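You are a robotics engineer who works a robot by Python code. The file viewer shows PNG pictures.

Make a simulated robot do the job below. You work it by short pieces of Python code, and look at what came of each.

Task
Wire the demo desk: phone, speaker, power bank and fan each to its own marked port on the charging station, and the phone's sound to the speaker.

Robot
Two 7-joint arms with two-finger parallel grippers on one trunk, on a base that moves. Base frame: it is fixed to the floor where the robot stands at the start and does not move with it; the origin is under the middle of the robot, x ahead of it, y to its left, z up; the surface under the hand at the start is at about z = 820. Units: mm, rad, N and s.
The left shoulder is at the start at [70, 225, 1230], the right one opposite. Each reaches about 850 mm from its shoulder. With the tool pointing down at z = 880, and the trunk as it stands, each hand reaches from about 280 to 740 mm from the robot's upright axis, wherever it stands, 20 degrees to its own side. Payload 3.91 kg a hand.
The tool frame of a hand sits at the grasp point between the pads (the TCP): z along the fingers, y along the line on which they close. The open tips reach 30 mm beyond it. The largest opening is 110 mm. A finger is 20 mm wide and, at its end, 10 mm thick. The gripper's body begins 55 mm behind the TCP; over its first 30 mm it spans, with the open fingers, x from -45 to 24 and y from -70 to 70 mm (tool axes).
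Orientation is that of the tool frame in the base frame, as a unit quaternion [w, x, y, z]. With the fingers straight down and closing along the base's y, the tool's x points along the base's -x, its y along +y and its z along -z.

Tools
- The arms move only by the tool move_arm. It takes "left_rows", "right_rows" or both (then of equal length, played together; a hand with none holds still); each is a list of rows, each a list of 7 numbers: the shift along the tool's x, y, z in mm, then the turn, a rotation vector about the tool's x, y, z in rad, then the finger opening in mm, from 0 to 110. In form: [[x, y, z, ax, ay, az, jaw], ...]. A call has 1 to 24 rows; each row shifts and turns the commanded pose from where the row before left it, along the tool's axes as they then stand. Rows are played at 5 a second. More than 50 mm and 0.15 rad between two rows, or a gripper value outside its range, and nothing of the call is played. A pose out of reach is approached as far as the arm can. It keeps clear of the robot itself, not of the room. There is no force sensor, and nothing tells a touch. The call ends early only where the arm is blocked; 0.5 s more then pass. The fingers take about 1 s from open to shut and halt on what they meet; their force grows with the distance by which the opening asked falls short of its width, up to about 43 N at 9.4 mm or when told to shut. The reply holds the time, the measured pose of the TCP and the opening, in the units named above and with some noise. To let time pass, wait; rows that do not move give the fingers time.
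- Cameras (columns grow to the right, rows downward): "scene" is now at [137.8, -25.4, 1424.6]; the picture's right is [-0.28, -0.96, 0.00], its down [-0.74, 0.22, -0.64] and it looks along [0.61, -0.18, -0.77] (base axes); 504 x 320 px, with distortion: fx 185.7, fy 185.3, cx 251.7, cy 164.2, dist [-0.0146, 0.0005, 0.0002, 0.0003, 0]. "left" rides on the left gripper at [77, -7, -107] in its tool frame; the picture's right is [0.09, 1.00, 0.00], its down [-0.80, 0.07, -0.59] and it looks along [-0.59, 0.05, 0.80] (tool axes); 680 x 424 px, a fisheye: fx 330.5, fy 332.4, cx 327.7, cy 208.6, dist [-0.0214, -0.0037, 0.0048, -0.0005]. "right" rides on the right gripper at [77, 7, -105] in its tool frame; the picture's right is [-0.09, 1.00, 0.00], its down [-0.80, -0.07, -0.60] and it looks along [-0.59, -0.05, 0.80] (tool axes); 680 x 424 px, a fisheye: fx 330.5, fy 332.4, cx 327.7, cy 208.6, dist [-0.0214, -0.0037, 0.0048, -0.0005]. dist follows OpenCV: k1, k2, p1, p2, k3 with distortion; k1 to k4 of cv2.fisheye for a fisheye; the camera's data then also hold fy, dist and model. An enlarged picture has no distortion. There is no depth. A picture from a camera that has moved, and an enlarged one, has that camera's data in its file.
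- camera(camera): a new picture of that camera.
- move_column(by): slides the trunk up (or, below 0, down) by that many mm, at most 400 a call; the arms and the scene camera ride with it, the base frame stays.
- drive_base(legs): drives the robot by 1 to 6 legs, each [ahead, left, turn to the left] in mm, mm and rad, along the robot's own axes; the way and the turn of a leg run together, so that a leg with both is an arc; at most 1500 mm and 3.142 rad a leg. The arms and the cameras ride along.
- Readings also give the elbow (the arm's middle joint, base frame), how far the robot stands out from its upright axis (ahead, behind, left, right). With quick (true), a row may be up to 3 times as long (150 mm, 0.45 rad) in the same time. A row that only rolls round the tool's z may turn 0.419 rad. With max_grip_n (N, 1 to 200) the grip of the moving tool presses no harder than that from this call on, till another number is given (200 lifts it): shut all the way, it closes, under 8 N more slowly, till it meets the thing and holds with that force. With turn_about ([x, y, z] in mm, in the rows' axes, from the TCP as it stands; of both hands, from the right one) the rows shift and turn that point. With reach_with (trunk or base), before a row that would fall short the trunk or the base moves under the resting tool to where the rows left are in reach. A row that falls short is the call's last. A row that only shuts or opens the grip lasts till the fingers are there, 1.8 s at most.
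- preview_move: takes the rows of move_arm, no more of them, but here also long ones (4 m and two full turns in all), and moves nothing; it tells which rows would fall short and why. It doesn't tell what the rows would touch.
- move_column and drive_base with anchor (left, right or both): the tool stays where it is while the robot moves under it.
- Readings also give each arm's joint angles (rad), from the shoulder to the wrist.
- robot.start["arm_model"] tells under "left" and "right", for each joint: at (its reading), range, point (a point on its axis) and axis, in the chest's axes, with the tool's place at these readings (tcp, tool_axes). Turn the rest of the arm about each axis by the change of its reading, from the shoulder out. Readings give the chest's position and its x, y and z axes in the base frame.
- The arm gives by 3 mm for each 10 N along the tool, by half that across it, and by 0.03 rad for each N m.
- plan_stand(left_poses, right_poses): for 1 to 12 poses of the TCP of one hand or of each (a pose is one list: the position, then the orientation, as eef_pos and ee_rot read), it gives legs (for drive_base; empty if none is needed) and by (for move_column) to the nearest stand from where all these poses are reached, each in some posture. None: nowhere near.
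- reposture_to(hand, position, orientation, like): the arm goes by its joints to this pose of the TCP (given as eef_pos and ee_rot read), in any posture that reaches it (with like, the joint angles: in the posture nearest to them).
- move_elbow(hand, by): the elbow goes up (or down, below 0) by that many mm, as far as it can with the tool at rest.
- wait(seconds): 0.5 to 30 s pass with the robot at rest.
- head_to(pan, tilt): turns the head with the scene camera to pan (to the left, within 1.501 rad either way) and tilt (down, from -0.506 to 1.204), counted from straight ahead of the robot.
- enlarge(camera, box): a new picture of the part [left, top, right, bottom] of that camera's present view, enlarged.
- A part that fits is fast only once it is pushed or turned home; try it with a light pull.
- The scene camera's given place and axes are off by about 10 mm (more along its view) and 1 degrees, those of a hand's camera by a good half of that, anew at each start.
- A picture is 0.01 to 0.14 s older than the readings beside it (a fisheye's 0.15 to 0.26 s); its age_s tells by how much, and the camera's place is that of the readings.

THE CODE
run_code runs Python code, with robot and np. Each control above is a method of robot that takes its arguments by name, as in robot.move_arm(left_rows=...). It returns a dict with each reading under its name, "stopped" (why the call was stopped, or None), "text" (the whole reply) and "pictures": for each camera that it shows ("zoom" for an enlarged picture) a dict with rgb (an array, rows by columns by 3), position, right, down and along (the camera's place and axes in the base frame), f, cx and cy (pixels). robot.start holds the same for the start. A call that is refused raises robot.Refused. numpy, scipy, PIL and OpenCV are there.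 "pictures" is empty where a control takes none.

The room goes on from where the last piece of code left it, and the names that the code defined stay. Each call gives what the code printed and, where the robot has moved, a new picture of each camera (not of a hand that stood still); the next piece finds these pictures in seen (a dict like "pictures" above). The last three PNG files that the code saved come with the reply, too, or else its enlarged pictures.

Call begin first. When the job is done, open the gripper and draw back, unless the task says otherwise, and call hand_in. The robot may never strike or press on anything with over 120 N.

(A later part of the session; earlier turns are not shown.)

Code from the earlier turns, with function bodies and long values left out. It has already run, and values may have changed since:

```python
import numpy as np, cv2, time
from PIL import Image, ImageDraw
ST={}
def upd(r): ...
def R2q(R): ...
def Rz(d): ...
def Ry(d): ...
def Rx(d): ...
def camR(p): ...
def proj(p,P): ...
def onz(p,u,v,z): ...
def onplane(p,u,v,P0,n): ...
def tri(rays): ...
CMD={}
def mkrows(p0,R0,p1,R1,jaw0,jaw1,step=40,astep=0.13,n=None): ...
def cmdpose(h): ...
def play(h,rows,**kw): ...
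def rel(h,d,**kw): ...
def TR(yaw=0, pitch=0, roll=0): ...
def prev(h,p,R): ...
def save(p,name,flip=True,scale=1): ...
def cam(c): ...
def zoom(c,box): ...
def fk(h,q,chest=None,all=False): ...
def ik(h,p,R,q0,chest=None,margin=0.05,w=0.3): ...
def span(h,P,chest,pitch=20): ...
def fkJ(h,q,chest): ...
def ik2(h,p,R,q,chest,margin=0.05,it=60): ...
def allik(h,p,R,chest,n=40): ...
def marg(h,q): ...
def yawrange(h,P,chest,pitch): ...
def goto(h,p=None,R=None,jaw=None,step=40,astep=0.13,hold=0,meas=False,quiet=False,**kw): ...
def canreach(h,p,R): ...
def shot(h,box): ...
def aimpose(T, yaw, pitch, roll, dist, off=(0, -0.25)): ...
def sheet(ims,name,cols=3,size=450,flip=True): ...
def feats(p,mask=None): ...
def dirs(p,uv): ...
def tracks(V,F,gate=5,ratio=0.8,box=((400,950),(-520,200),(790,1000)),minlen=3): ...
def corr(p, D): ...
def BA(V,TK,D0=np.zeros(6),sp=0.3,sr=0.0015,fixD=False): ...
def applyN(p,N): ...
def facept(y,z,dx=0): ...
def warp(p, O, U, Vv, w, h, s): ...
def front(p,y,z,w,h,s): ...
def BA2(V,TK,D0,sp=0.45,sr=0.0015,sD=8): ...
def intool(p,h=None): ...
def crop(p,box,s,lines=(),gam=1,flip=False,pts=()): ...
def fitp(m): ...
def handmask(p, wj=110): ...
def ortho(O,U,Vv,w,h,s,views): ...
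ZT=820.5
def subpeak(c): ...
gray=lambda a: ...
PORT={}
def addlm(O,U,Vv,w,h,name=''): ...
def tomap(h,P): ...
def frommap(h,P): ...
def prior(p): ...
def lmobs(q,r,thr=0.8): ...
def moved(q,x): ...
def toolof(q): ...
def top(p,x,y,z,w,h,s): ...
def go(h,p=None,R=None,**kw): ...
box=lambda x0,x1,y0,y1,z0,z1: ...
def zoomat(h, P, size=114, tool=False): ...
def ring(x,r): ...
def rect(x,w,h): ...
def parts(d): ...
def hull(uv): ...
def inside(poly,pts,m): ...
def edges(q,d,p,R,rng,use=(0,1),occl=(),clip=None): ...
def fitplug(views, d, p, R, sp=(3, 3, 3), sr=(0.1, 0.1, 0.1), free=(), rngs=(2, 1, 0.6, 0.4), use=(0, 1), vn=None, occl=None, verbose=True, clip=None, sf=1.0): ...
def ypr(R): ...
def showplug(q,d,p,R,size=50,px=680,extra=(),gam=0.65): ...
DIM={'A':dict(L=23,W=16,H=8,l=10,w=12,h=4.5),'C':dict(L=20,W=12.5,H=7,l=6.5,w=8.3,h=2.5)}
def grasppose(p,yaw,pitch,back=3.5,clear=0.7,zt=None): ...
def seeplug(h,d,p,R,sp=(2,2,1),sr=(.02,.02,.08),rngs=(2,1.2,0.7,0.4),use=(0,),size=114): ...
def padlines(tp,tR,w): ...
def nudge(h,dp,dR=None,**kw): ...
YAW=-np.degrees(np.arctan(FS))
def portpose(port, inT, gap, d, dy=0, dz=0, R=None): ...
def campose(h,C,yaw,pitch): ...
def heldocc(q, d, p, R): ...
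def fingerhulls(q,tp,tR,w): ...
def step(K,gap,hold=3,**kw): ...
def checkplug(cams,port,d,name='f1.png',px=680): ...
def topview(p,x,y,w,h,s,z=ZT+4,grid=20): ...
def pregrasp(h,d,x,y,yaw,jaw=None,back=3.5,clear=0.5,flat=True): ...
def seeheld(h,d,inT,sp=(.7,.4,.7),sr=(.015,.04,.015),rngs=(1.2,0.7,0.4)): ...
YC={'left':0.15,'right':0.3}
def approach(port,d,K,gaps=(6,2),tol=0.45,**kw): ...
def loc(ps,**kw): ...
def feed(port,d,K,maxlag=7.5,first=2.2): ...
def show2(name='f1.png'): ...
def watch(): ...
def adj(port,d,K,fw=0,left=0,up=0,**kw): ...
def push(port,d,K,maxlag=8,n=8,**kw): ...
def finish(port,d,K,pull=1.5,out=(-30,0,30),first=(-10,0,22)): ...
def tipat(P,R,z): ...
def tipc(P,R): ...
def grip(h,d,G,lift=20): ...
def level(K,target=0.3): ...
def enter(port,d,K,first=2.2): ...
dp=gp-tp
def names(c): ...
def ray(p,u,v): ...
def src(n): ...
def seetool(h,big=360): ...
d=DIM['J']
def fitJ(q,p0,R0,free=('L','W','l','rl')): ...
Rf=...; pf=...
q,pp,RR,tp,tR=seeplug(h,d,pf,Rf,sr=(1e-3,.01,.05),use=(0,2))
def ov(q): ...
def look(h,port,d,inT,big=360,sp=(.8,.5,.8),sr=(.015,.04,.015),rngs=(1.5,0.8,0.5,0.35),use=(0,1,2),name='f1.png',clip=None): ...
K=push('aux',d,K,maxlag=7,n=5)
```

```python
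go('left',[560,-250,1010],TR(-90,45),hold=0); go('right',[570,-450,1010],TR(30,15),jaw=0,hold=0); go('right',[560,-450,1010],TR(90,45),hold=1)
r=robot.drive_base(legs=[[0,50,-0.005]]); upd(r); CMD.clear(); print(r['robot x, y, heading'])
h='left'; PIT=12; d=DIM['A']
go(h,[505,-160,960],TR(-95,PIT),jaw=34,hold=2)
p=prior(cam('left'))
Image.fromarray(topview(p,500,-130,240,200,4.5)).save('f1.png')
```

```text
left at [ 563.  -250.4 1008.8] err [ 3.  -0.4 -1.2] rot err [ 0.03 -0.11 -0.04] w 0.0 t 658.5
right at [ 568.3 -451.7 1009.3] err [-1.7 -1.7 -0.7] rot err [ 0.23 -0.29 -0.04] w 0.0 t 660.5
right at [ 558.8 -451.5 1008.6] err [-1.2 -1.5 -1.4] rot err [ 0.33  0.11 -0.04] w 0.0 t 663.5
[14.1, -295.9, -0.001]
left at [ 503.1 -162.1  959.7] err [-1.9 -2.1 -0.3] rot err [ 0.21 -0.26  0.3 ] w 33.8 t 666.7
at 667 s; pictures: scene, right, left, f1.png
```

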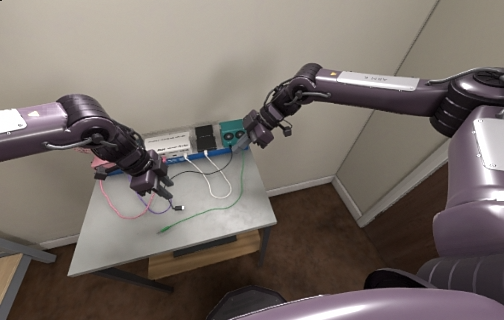

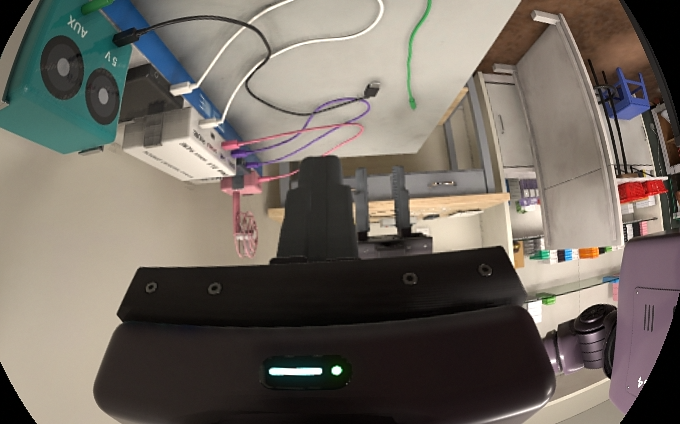

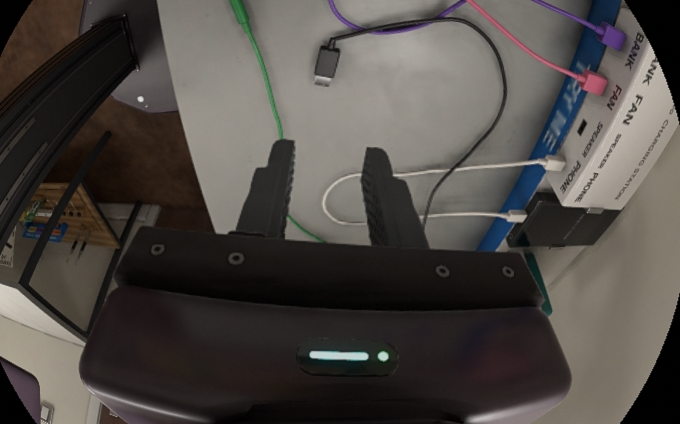

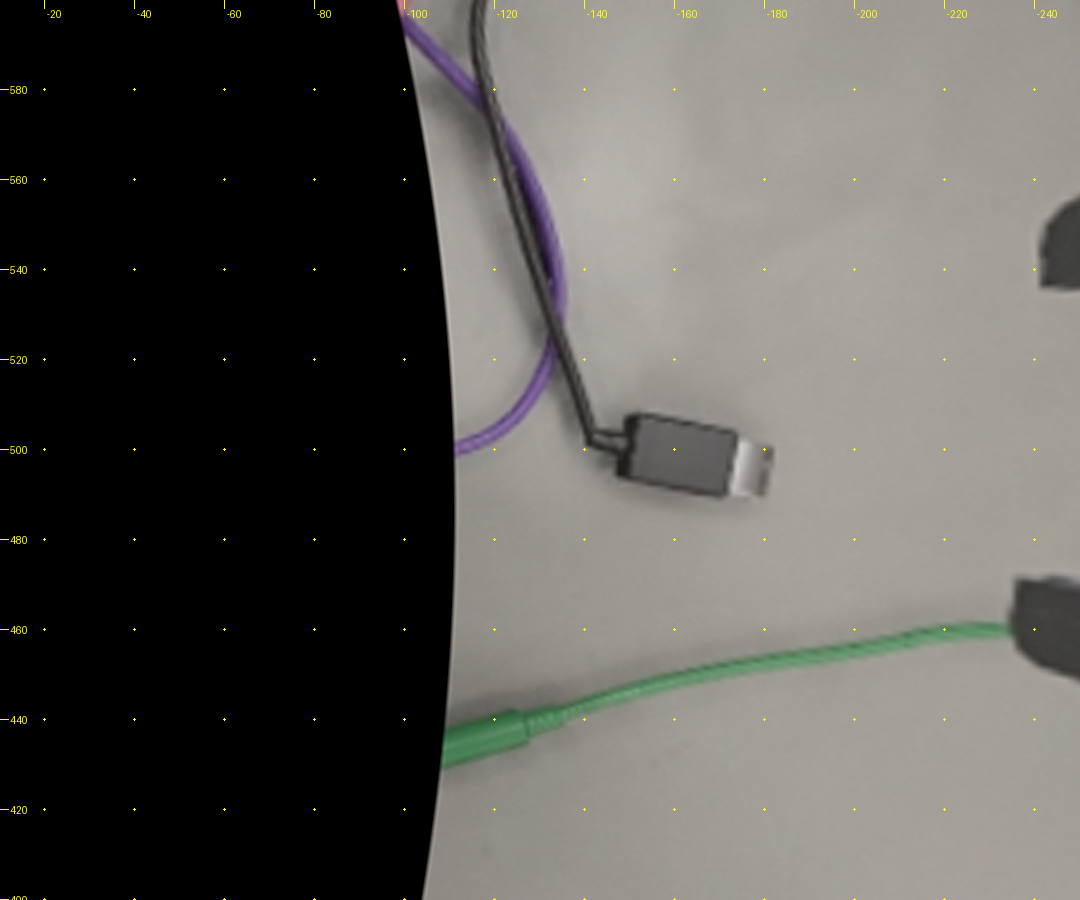

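```python
go(h,[499,-158,905],TR(-101,PIT),hold=2)
G=pregrasp(h,d,496.3,-171,-101,jaw=27,back=3.5,clear=0,flat=False)
```

```text
left at [ 498.  -161.1  905.4] err [-1.  -3.1  0.4] rot err [ 0.25 -0.05 -0.1 ] w 33.8 t 668.2
fit [ 498.05 -171.7   823.72] ypr [-101.5    5.5   -1.4] moved [ 0.36  1.85 -1.43] sd [0.21 0.07 0.32] [0.8 1.2 0.2] n [162] {} 
left at [ 501.7 -153.8  866.9] err [-0.239 -1.222  1.906] rot err [0.17 0.01 0.07] w 27.0 t 669.5
fit [ 497.31 -173.4   822.26] ypr [-101.3    3.2   -0.3] moved [ 1.66 -0.35 -1.63] sd [0.28 0.05 0.35] [0.6 0.7 0.1] n [144] {} 
left at [ 502.6 -154.8  854.7] err [-0.253 -2.152  0.769] rot err [ 0.15 -0.2  -0.06] w 27.0 t 670.4
fit [ 497.52 -174.04  822.8 ] ypr [-101.4    3.2   -0.6] moved [0.62 0.33 0.51] sd [0.29 0.04 0.3 ] [0.6 0.6 0.1] n [149] {} 
to go [-0.04  0.36 -4.18] [-0.1  0.1  0.1]
at 670 s; pictures: scene, left, f1.png
```

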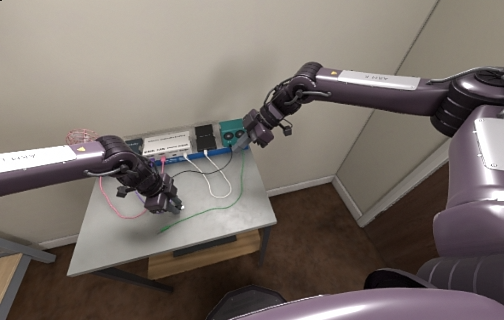

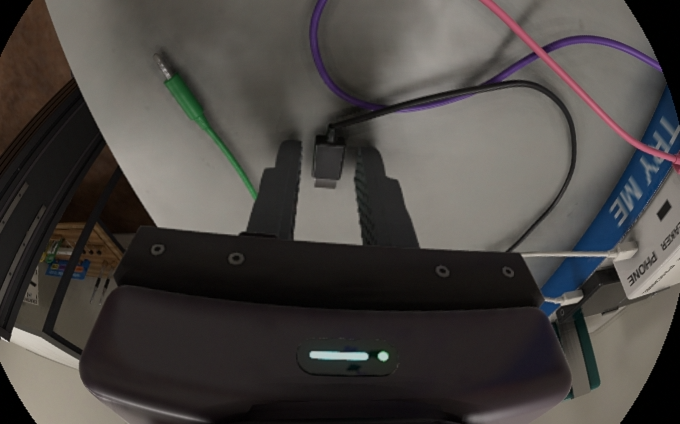

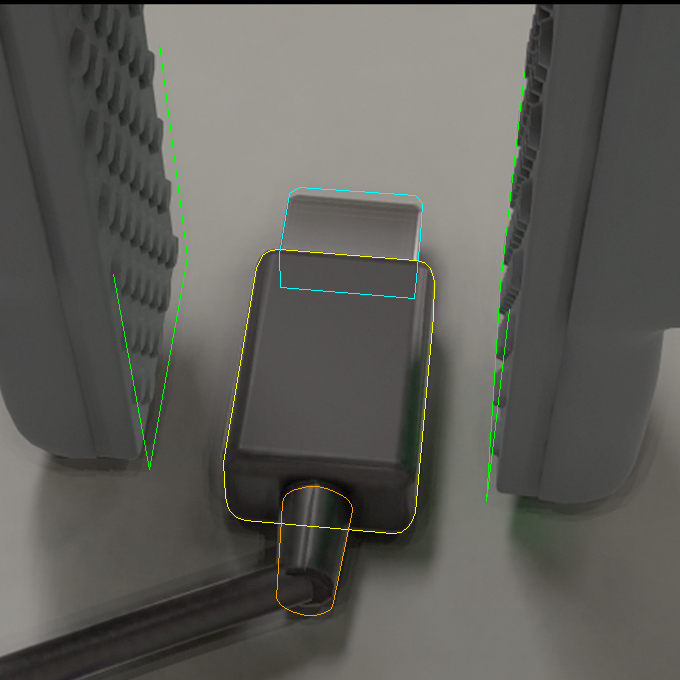

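```python
def flatfit(p0,yaw):
    q=prior(zoomat(h,np.array(p0)-Rz(yaw)[:,0]*8)); tp,tR=toolof(q)
    dd,pf,Rf,N=fitplug([q],d,[p0[0],p0[1],ZT+d['H']/2],Rz(yaw),sp=(2,2,.1),sr=(1e-3,.003,.05),rngs=(1.5,1,0.6,0.4),use=(0,1,2),occl=[fingerhulls(q,tp,tR,ST[h+'_width'])])
    gp,gR=grasppose(pf,ypr(Rf)[0],PIT,3.7,0,ZT); print('to go',(gp-tp).round(2)); return q,pf,Rf,tp,tR,gp-tp
q,pf,Rf,tp,tR,dp=flatfit([497.8,-172.3],-101.4)
nudge(h,dp,step=3,hold=2)
q,pf,Rf,tp,tR,dp=flatfit(pf[:2].tolist()+[824.7],-101.4) if False else flatfit(pf,-101.4)
Image.fromarray(showplug(q,d,pf,Rf,size=60,extra=padlines(tp,tR,27))).save('f1.png')
```

```text
Traceback (most recent call last):
  File "code159", line 5, in <module>
    q,pf,Rf,tp,tR,dp=flatfit([497.8,-172.3],-101.4)
                     ~~~~~~~^^^^^^^^^^^^^^^^^^^^^^^
  File "code159", line 2, in flatfit
    q=prior(zoomat(h,np.array(p0)-Rz(yaw)[:,0]*8)); tp,tR=toolof(q)
                     ~~~~~~~~~~~~^~~~~~~~~~~~~~~
ValueError: operands could not be broadcast together with shapes (2,) (3,)
at 670 s; pictures: none, as the robot has not moved
```

```python
q,pf,Rf,tp,tR,dp=flatfit([497.8,-172.3,824.7],-101.4)
nudge(h,dp,step=3,hold=2)
q,pf,Rf,tp,tR,dp=flatfit(pf,-101.4)
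Image.fromarray(showplug(q,d,pf,Rf,size=60,extra=padlines(tp,tR,27))).save('f1.png')
```

```text
fit [ 497.82 -172.07  824.61] ypr [-101.2    0.     0. ] moved [-0.23 -0.03 -0.04] sd [0.09 0.03 0.09] [0.1 0.2 0.1] n [160] {} 
to go [ 0.24  2.54 -2.33]
left at [ 502.7 -152.4  852.3] err [-0.398 -2.296  0.699] rot err [ 0.24 -0.12 -0.07] w 27.0 t 671.3
fit [ 497.2  -170.88  824.59] ypr [-101.2    0.1    0. ] moved [-1.04 -0.84 -0.06] sd [0.09 0.03 0.09] [0.1 0.2 0.1] n [155] {} 
to go [-0.53  0.76  0.35]
at 671 s; pictures: scene, f1.png
```

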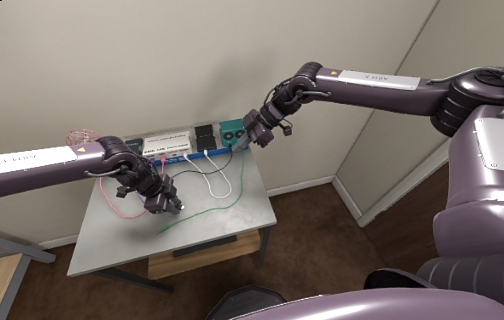

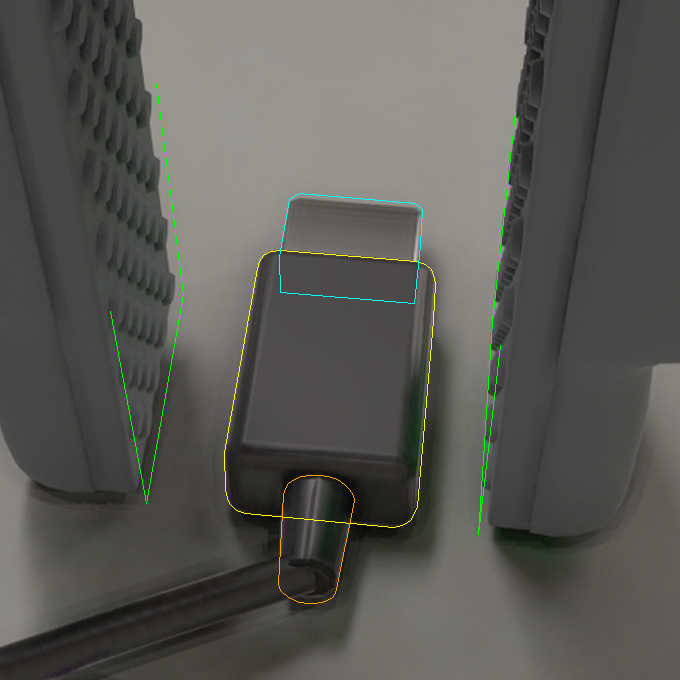

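```python
nudge(h,[-0.4,0.4,-1.0],hold=2)
q,pf,Rf,tp,tR,dp=flatfit(pf,-101.2)
p=tR.T@(pf-tp); p[1]=YC[h]; print('in tool',p)
go(h,jaw=0,hold=2); rel(h,[0,0,30],step=10,hold=1)
q2,inT=seeheld(h,d,(p,TR(0,PIT).T))
Image.fromarray(showplug(q2,d,*inT,size=56)).save('f1.png')
```

```text
left at [ 503.2 -151.5  853. ] err [ 0.502 -1.796  2.399] rot err [ 0.24 -0.12 -0.07] w 27.0 t 672.0
fit [ 497.1  -172.61  824.59] ypr [-101.1   -0.1    0. ] moved [ 1.72  0.24 -0.06] sd [0.09 0.03 0.09] [0.1 0.2 0.1] n [152] {} 
to go [-0.96 -0.67  0.42]
in tool [-14.556   0.15   30.586]
left at [ 503.4 -151.6  852.6] err [ 0.702 -1.896  1.999] rot err [ 0.24 -0.12 -0.07] w 14.4 t 673.2
left at [ 501.9 -148.9  880.6] err [-0.798  0.804 -0.001] rot err [ 0.24 -0.12 -0.07] w 14.4 t 674.2
held [-14.08   0.09  29.22] ypr rel [ 0.4 -1.4  0.2]
at 674 s; pictures: scene, left, f1.png
```

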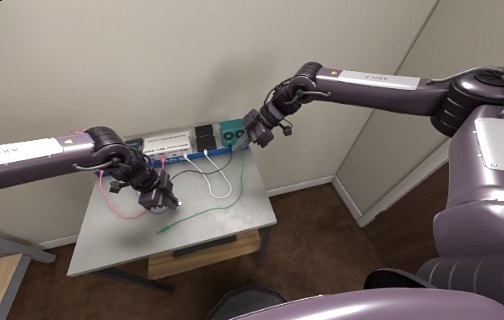

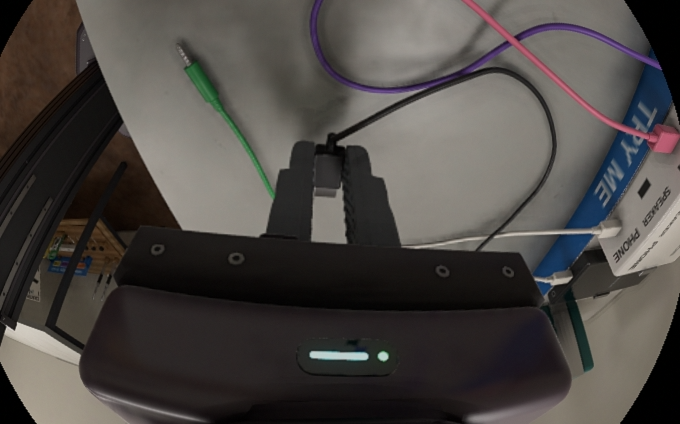

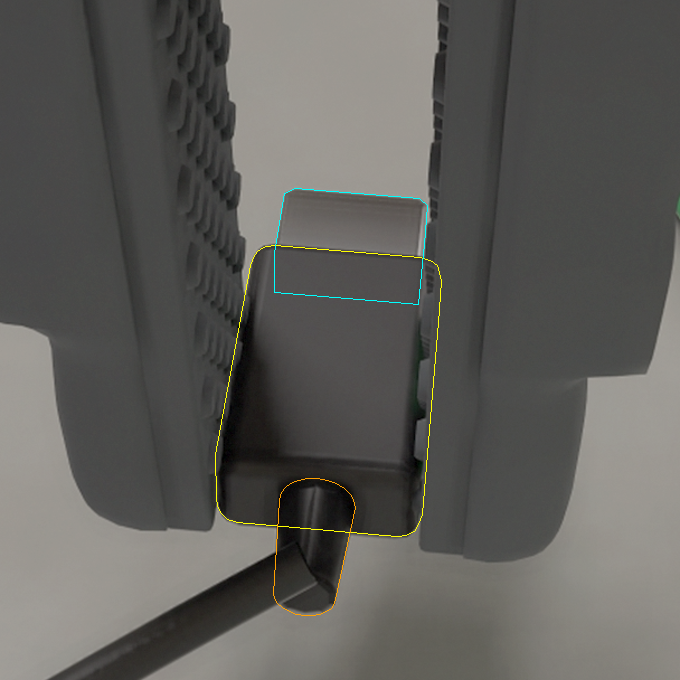

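```python
go(h,[535,-175,960],TR(-95,PIT),step=20)
go(h,[560,-190,975],TR(YAW,PIT),step=20,astep=0.1,hold=2)
p_,R_=campose('right',[615,PORT['sSPK'][1]-255,990],90,45); print(p_)
go('right',p_+[-40,-50,0],R_,hold=1)
z=zoom('scene',[120,120,270,240]); save(z,'f1.png',flip=False,scale=2)
```

```text
left at [ 536.2 -174.8  961.6] err [1.2 0.2 1.6] rot err [ 0.22  0.02 -0.14] w 14.4 t 675.9
left at [ 559.  -190.8  973.4] err [-1.  -0.8 -1.6] rot err [ 0.03 -0.06 -0.1 ] w 14.4 t 679.8
[ 625.551 -277.696  967.107]
right at [ 584.8 -329.   966.4] err [-0.751 -1.304 -0.707] rot err [ 0.15 -0.07 -0.03] w 0.0 t 681.1
at 681 s; pictures: scene, right, left, f1.png
```

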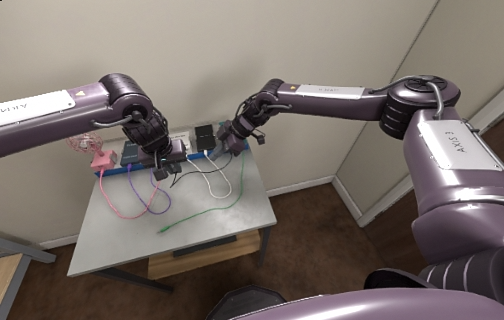

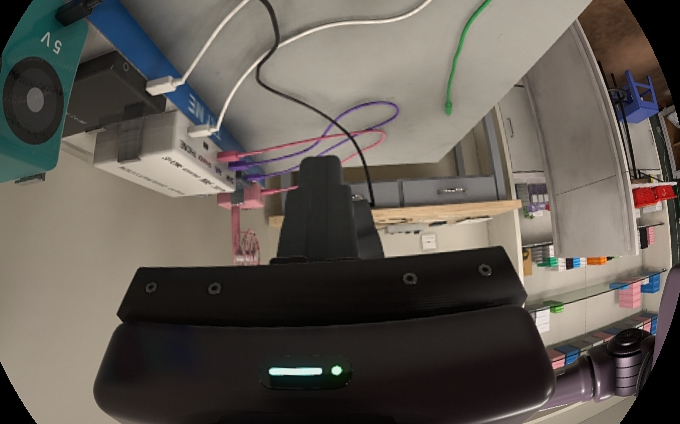

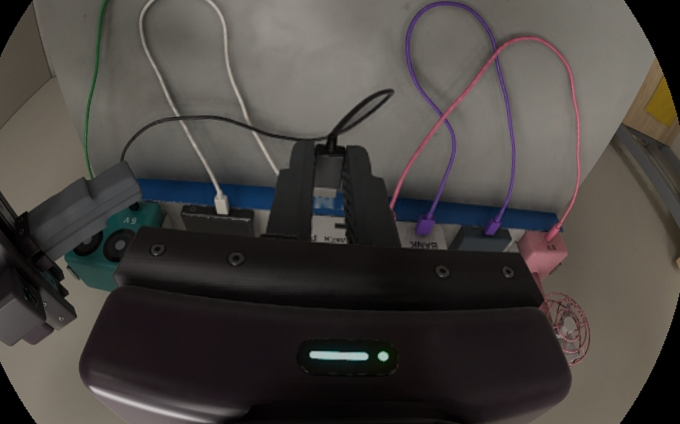

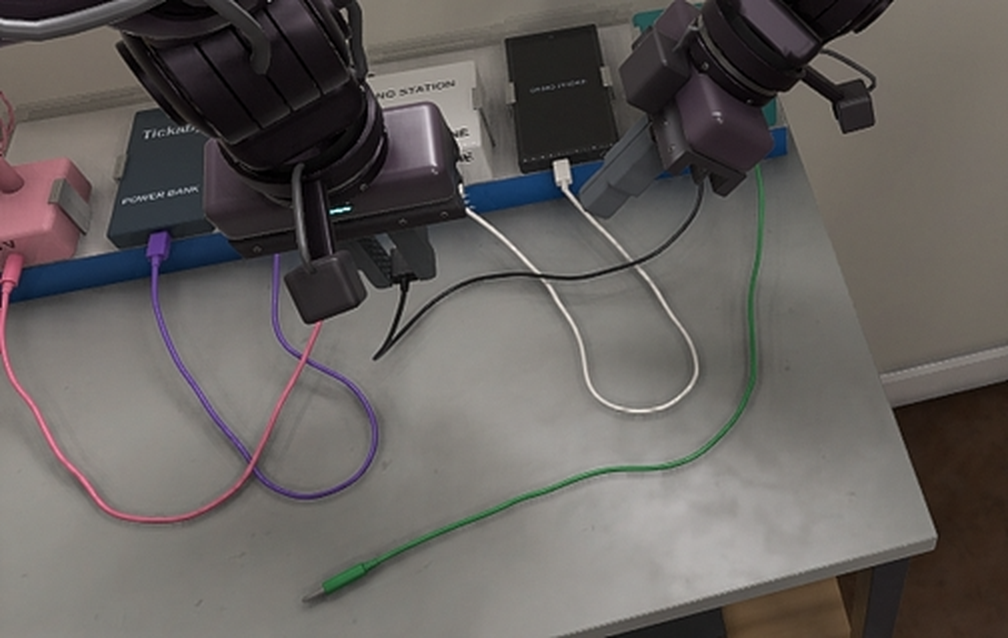

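```python
tp_,tR_=portpose('sSPK',inT,35,d,R=TR(YAW,PIT)); print(tp_)
go(h,tp_+[-10,-10,25],tR_,step=15)
go(h,tp_,tR_,step=10)
p_,R_=campose('right',[615,PORT['sSPK'][1]-258,950],90,45); print(p_)
go('right',p_,R_,hold=1)
tp_,tR_=portpose('sSPK',inT,13,d,R=TR(YAW,PIT))
go(h,tp_,tR_,step=10,hold=2)
K=look(h,'sSPK',d,inT)
```

```text
[ 650.28  -165.744  895.185]
left at [ 638.4 -175.2  920.3] err [-1.88   0.544  0.115] rot err [ 0.03  0.05 -0.1 ] w 14.4 t 683.1
left at [ 650.8 -166.7  896.1] err [ 0.52  -0.956  0.915] rot err [ 0.03  0.05 -0.1 ] w 14.4 t 684.8
[ 625.551 -280.696  927.107]
right at [ 625.6 -280.4  926.8] err [ 0.049  0.296 -0.307] rot err [0.15 0.07 0.03] w 0.0 t 686.1
left at [ 671.5 -168.4  897.4] err [-0.775 -2.164  2.215] rot err [-0.07 -0.06 -0.23] w 14.4 t 687.1
tip-port (in,left,up) [-12.38  -2.05   0.85] plug ypr [-0.  -1.2  0.2] in tool [-14.49   0.04  30.  ] [ 0.2 -1.1  0.3] tcp-read [ 0.8  0.3 -0.7] lm 13 32
at 687 s; pictures: scene, right, left, f1.png
```

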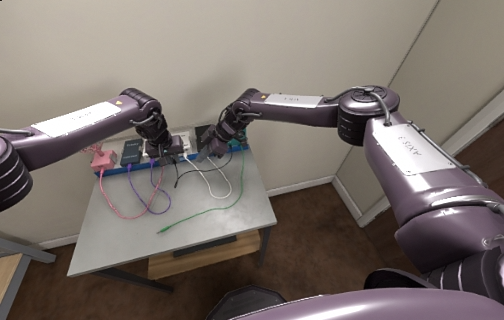

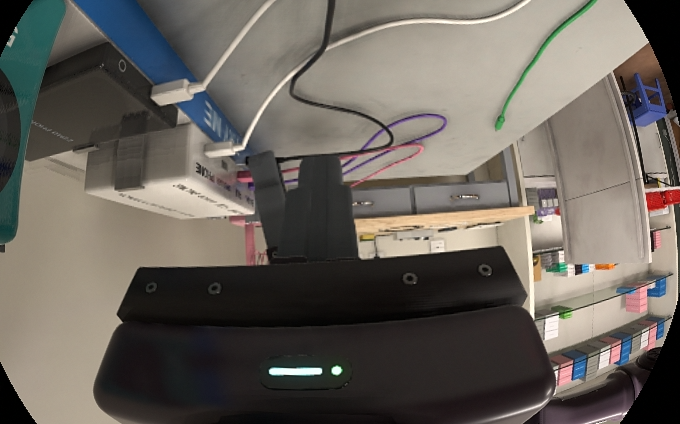

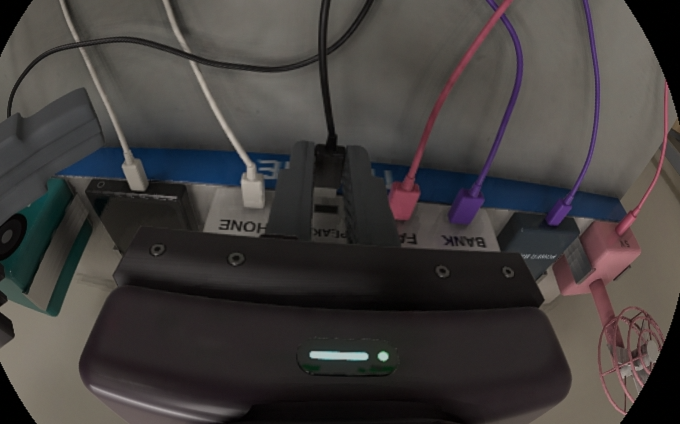

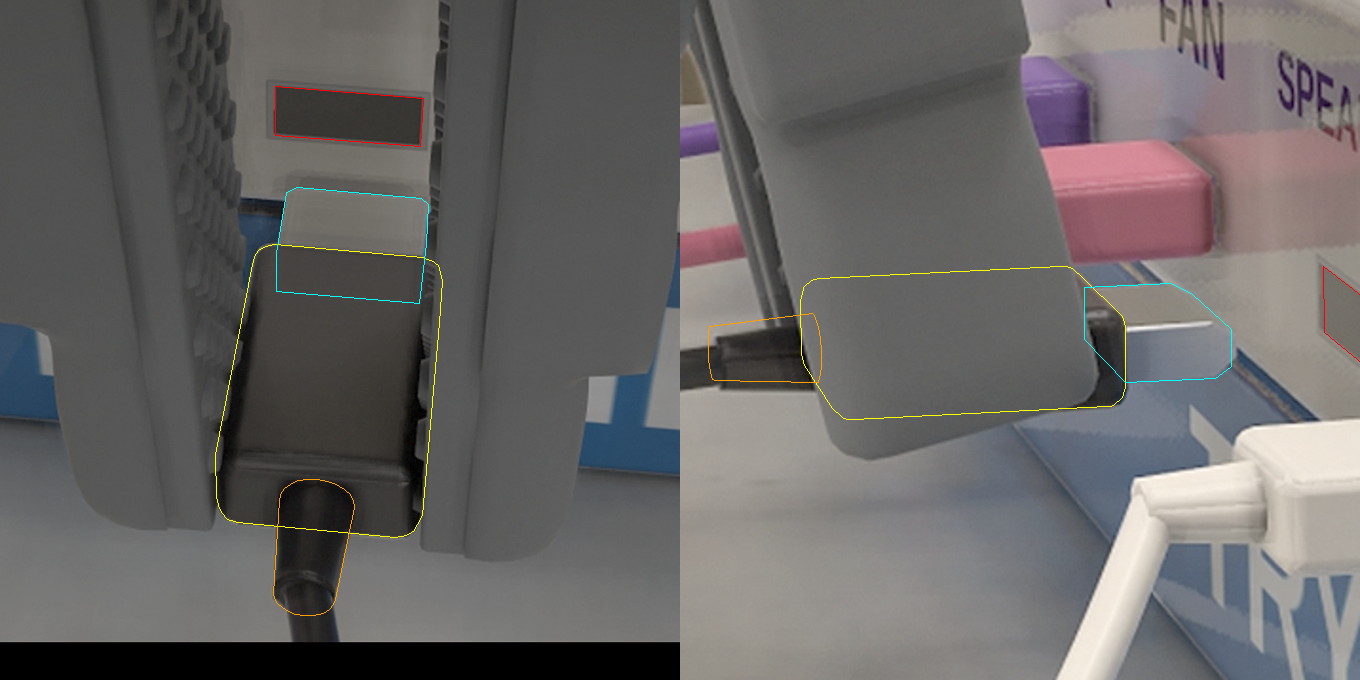

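```python
inT=(K['inT'][0]+[0,0,0.0],TR(0,PIT-0.5).T)
K=look(h,'sSPK',d,inT,rngs=(0.8,0.5,0.35))
K=approach('sSPK',d,K,tol=0.5,rngs=(0.9,0.5,0.35)); print(K['err'])
```

```text
tip-port (in,left,up) [-12.3   -2.06   0.81] plug ypr [-0.  -1.   0.1] in tool [-14.55   0.04  30.07] [ 0.1 -0.9  0.2] tcp-read [ 0.8  0.3 -0.7] lm 13 32
step [ 6.35  1.92 -0.81]
tip-port (in,left,up) [-6.6   0.09 -0.18] plug ypr [-0.  -1.1  0.1] in tool [-14.54   0.03  30.09] [ 0.1 -1.   0.2] tcp-read [ 0.8 -0.9 -0.1] lm 13 28
step [ 4.6  -0.19  0.18]
tip-port (in,left,up) [-2.14  0.34 -1.07] plug ypr [-0.  -0.9 -0.1] in tool [-14.57   0.07  30.05] [ 0.1 -0.9 -0. ] tcp-read [-0.3 -0.9  1.1] lm 12 24
step [ 0.14 -0.34  1.07]
tip-port (in,left,up) [-1.22  0.23  1.09] plug ypr [-0.1 -1.1 -0.4] in tool [-14.51   0.02  30.02] [ 0.1 -1.1 -0.3] tcp-read [0.8 1.3 0.2] lm 13 24
step [-0.08 -0.23 -1.09]
tip-port (in,left,up) [-0.07  0.49  0.31] plug ypr [-0.1 -0.1 -1. ] in tool [-14.65   0.07  30.03] [ 0.  -0.1 -1. ] tcp-read [-0.1 -0.1  0.1] lm 13 22
[-0.068  0.487  0.311]
at 691 s; pictures: scene, left, f1.png
```

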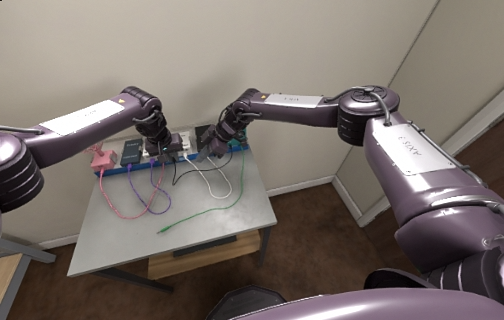

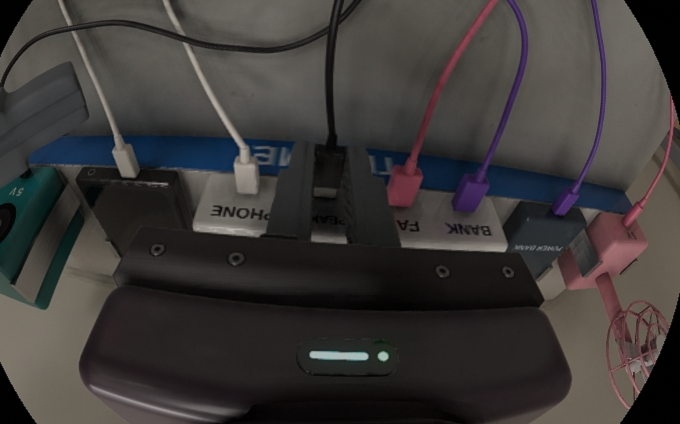

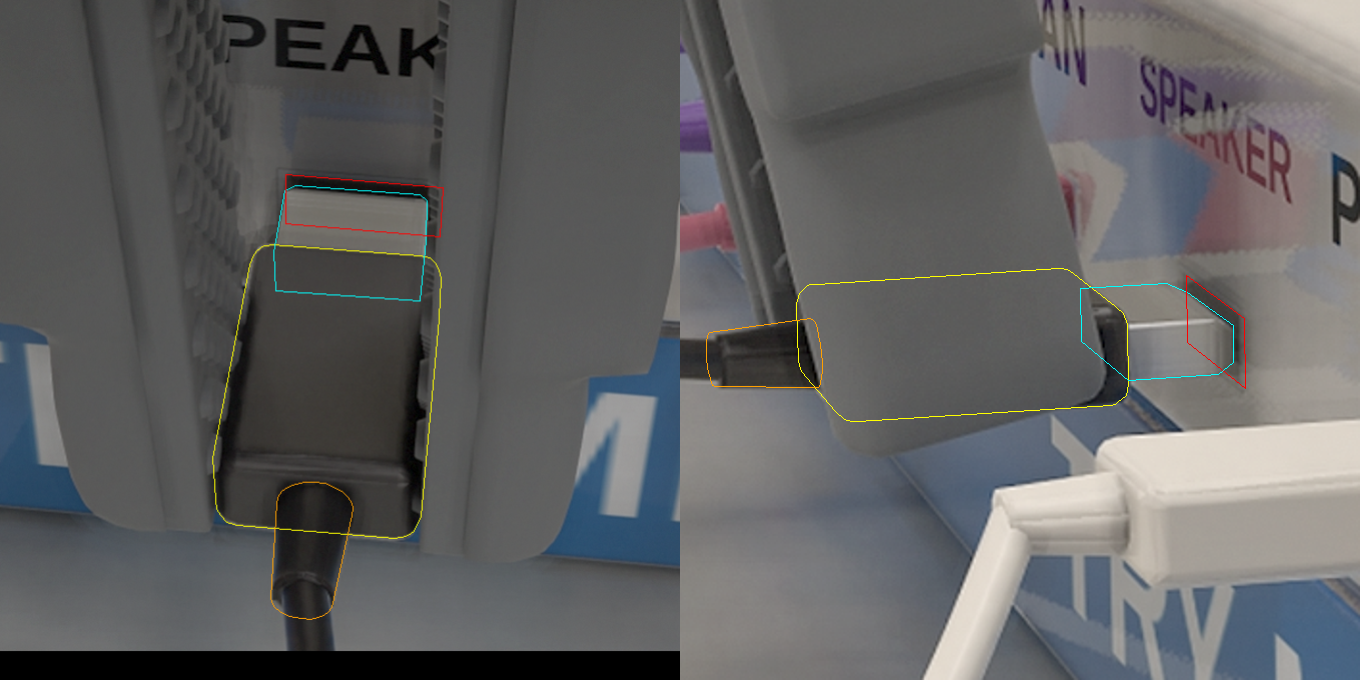

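```python
K=enter('sSPK',d,K,first=2.6); print(K['err'])
if K['err'][0]>0.5: K=push('sSPK',d,K,maxlag=7.5,n=6)
```

```text
step [ 2.66 -0.55  0.  ]
tip-port (in,left,up) [1.22 0.33 0.44] plug ypr [-0.3  0.6 -0.6] in tool [-14.62  -0.    29.97] [-0.2  0.7 -0.5] tcp-read [ 0.6  0.2 -0.1] lm 13 21
  lag 1.38
[1.222 0.329 0.444]
tip-port (in,left,up) [2.11 0.25 0.51] plug ypr [-0.3  0.4 -0.4] in tool [-14.63   0.01  29.96] [-0.2  0.7 -0.4] tcp-read [ 0.2 -0.6  0.8] lm 13 21
  lag 3.49 arm err [-2.2  0.3  0.4]
tip-port (in,left,up) [3.86 0.23 0.52] plug ypr [-0.  -0.1 -0.2] in tool [-14.59  -0.01  29.92] [ 0.1  0.7 -0.2] tcp-read [ 0.1 -0.   1. ] lm 13 22
  lag 4.74 arm err [-3.1 -0.3  0. ]
tip-port (in,left,up) [4.63 0.25 0.49] plug ypr [-0.2 -0.5 -0. ] in tool [-14.55  -0.01  29.91] [0.1 0.5 0. ] tcp-read [ 0.7 -0.5  0.1] lm 13 21
  lag 6.97 arm err [-5.8  0.3  0.8]
tip-port (in,left,up) [8.8  0.12 0.29] plug ypr [-0.4 -0.7  0.4] in tool [-14.58  -0.04  30.03] [-0.2  0.2  0.4] tcp-read [-0.2 -0.7 -0.4] lm 12 21
  lag 5.8 arm err [-3.8  0.3  1.1]
tip-port (in,left,up) [8.86 0.1  0.26] plug ypr [-0.4 -1.   0.3] in tool [-14.6   -0.06  30.07] [-0.2  0.2  0.4] tcp-read [-0.4 -0.7 -0.3] lm 12 20
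  lag 7.74 arm err [-5.5  0.3  1.2]
at 697 s; pictures: scene, left, f1.png
```

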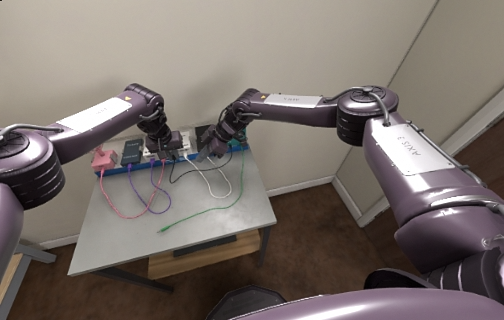

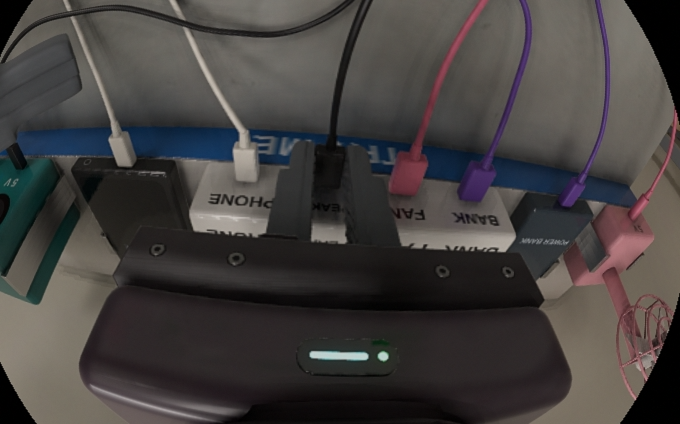

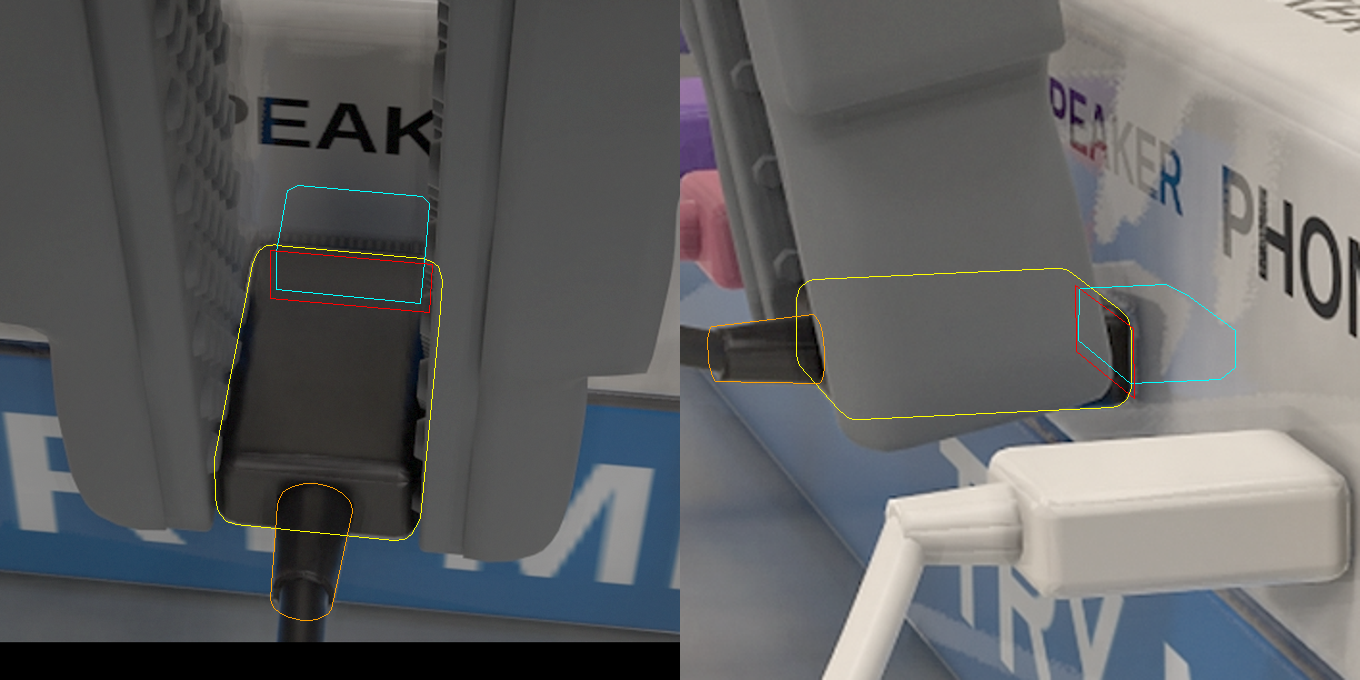

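```python
vs=finish('sSPK',d,K)
```

```text
left at [ 693.6 -165.8  895.2] err [ 2.91  -0.062  0.901] rot err [-0.07 -0.17 -0.23] w 14.4 t 698.6
tip-port (in,left,up) [8.85 0.03 0.54] plug ypr [-0.4  0.8  0.7] in tool [-14.62  -0.12  29.94] [-0.3  0.5  0.7] tcp-read [-0.3 -0.5  0.7] lm 13 19
came out by 0.01
left at [ 653.5 -163.4  947.2] err [0.81  2.382 0.901] rot err [ 0.04  0.18 -0.21] w 26.2 t 703.1
sSPK body front to face (in,left,up) [0.07 0.48 0.29] ypr [0.3 0.  0.4]
at 703 s; pictures: scene, left, f1.png
```

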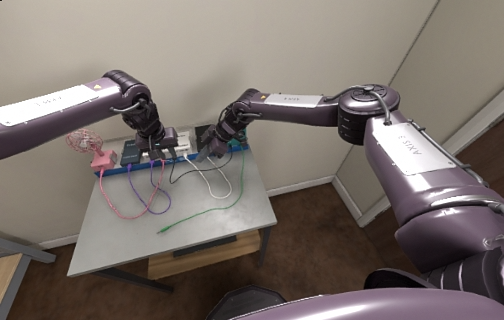

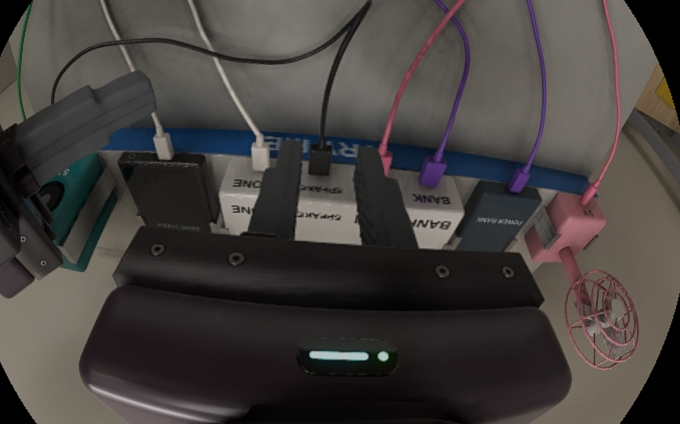

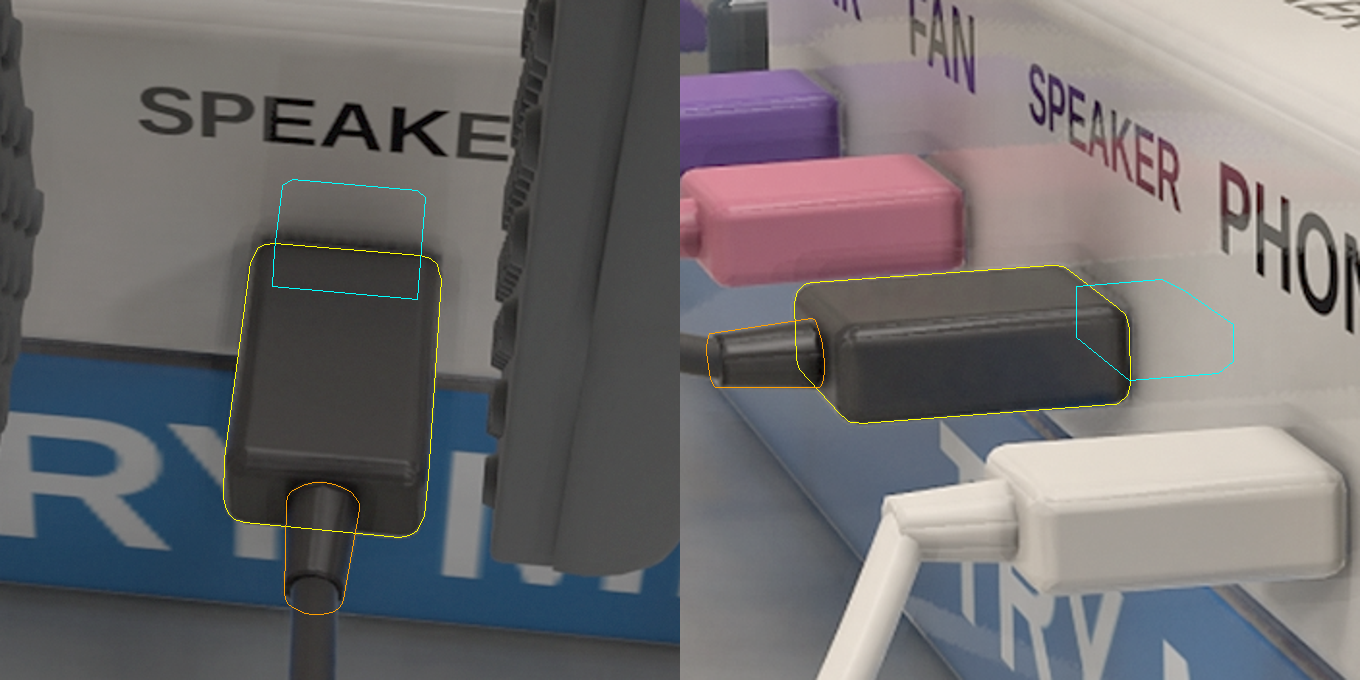

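```python
go('left',[560,-120,1030],TR(-40,25),hold=0); go('left',[520,-50,1040],TR(-90,45),jaw=0,hold=0)
go('right',[560,-350,1010],TR(90,45),hold=0); go('right',[480,-380,1000],TR(100,7),jaw=30,hold=0)
r=robot.drive_base(legs=[[0,215,0]]); upd(r); CMD.clear(); print(r['robot x, y, heading'])
h='right'; PIT=7; d=DIM['J']
go(h,[436,-120,910],TR(106,PIT),jaw=30,hold=2)
p=prior(cam('right'))
Image.fromarray(topview(p,440,-130,160,120,6,grid=10)).save('f1.png')
```

```text
left at [ 555.9 -120.1 1032.8] err [-4.1 -0.1  2.8] rot err [ 0.11 -0.12 -0.1 ] w 26.2 t 704.8
left at [ 521.1  -50.4 1042.1] err [ 1.1 -0.4  2.1] rot err [ 0.03 -0.04  0.11] w 0.0 t 707.6
right at [ 556.6 -348.  1012.2] err [-3.4  2.   2.2] rot err [0.15 0.07 0.03] w 0.0 t 709.7
right at [ 478.9 -378.4  999.7] err [-1.1  1.6 -0.3] rot err [-0.05 -0.38  0.06] w 30.0 t 711.4
[14.4, -76.3, -0.011]
right at [ 436.9 -122.8  909.6] err [ 0.9 -2.8 -0.4] rot err [-0.07  0.24 -0.02] w 30.0 t 715.0
at 715 s; pictures: scene, right, left, f1.png
```

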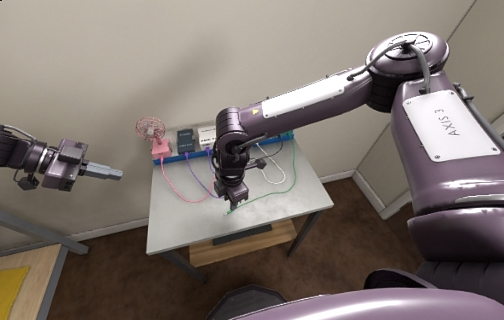

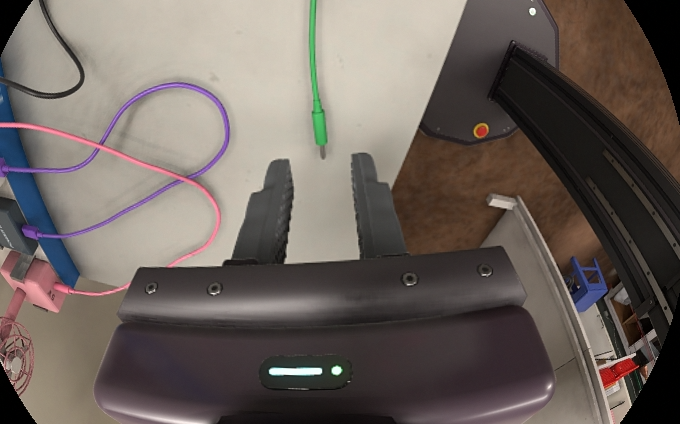

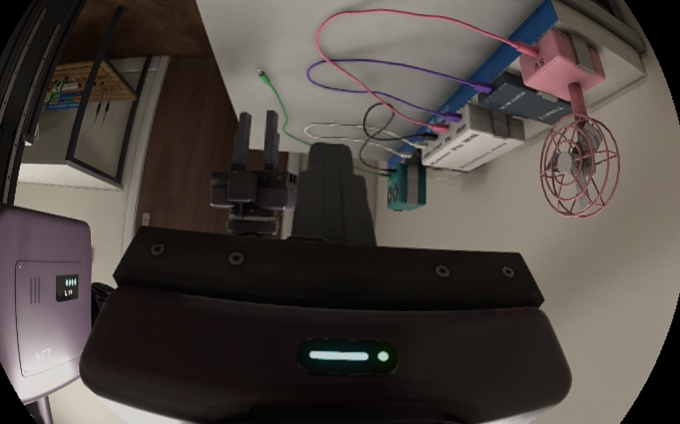

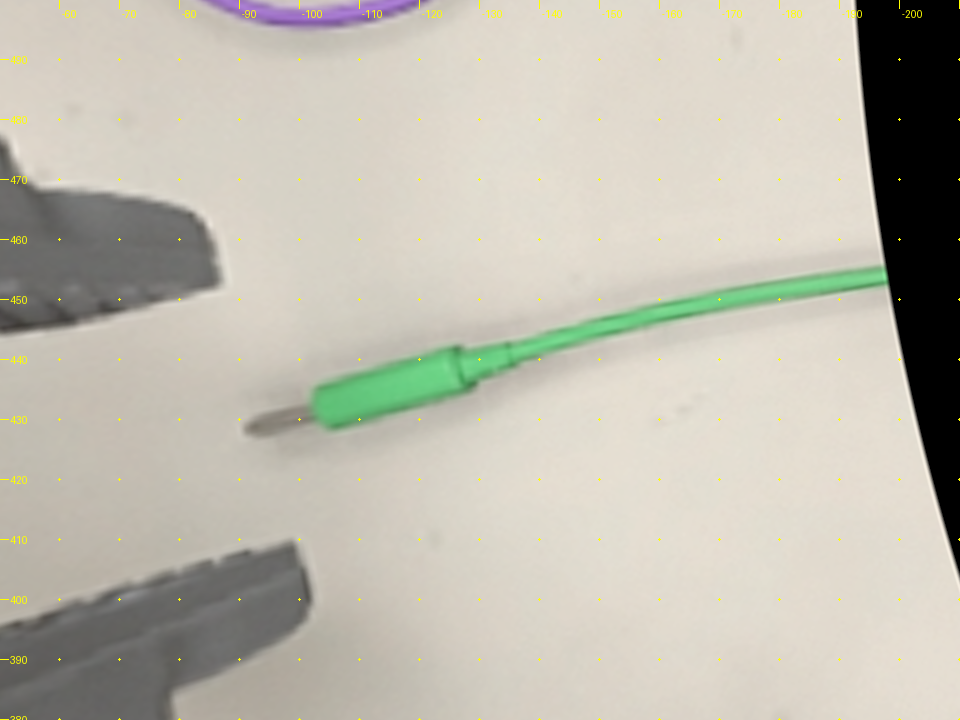

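```python
G=pregrasp(h,d,432,-104.3,106,jaw=22,back=3.5,clear=0,flat=True)
q,pf,Rf,tp,tR,dp=flatfit(G['p'],ypr(G['R'])[0])
nudge(h,dp,step=3,hold=2)
q,pf,Rf,tp,tR,dp=flatfit(pf,ypr(Rf)[0])
Image.fromarray(showplug(q,d,pf,Rf,size=60,extra=padlines(tp,tR,22))).save('f1.png')
```

```text
fit [ 431.5  -103.86  824.27] ypr [105.9   0.8   0. ] moved [ 0.56  0.36 -0.93] sd [0.4  0.06 0.61] [0.1 0.9 0.2] n [96] {} 
right at [ 436.6 -121.2  864.2] err [ 0.41  -0.919 -0.861] rot err [-0.07  0.24  0.05] w 22.0 t 716.0
fit [ 431.44 -103.14  824.98] ypr [105.9   0.8   0. ] moved [ 0.71 -0.13  0.7 ] sd [0.35 0.05 0.41] [0.1 0.7 0.1] n [114] {} 
right at [ 436.8 -119.7  855.7] err [-0.517 -1.337 -0.746] rot err [-0.22 -0.16 -0.22] w 22.0 t 716.7
fit [ 430.45 -103.43  825.55] ypr [106.    0.9  -0. ] moved [-0.    1.03  0.57] sd [0.35 0.04 0.39] [0.1 0.7 0.1] n [118] {} 
to go [-0.52  0.94 -3.93] [0.2 0.2 0.2]
fit [ 430.3  -102.84  824.74] ypr [106.1   0.1  -0. ] moved [ 0.61 -0.02  0.04] sd [0.1  0.02 0.1 ] [0.1 0.2 0.1] n [155] {} 
to go [-0.58  1.35 -4.79]
right at [ 436.7 -118.2  851.8] err [-0.04  -1.189  0.142] rot err [-0.22 -0.16 -0.22] w 22.0 t 717.5
fit [ 432.52 -103.51  824.68] ypr [106.  -0.   0.] moved [-1.26 -1.94 -0.02] sd [0.1  0.02 0.1 ] [0.1 0.2 0.1] n [155] {} 
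to go [ 1.13 -0.76  1.02]
at 718 s; pictures: scene, right, f1.png
```

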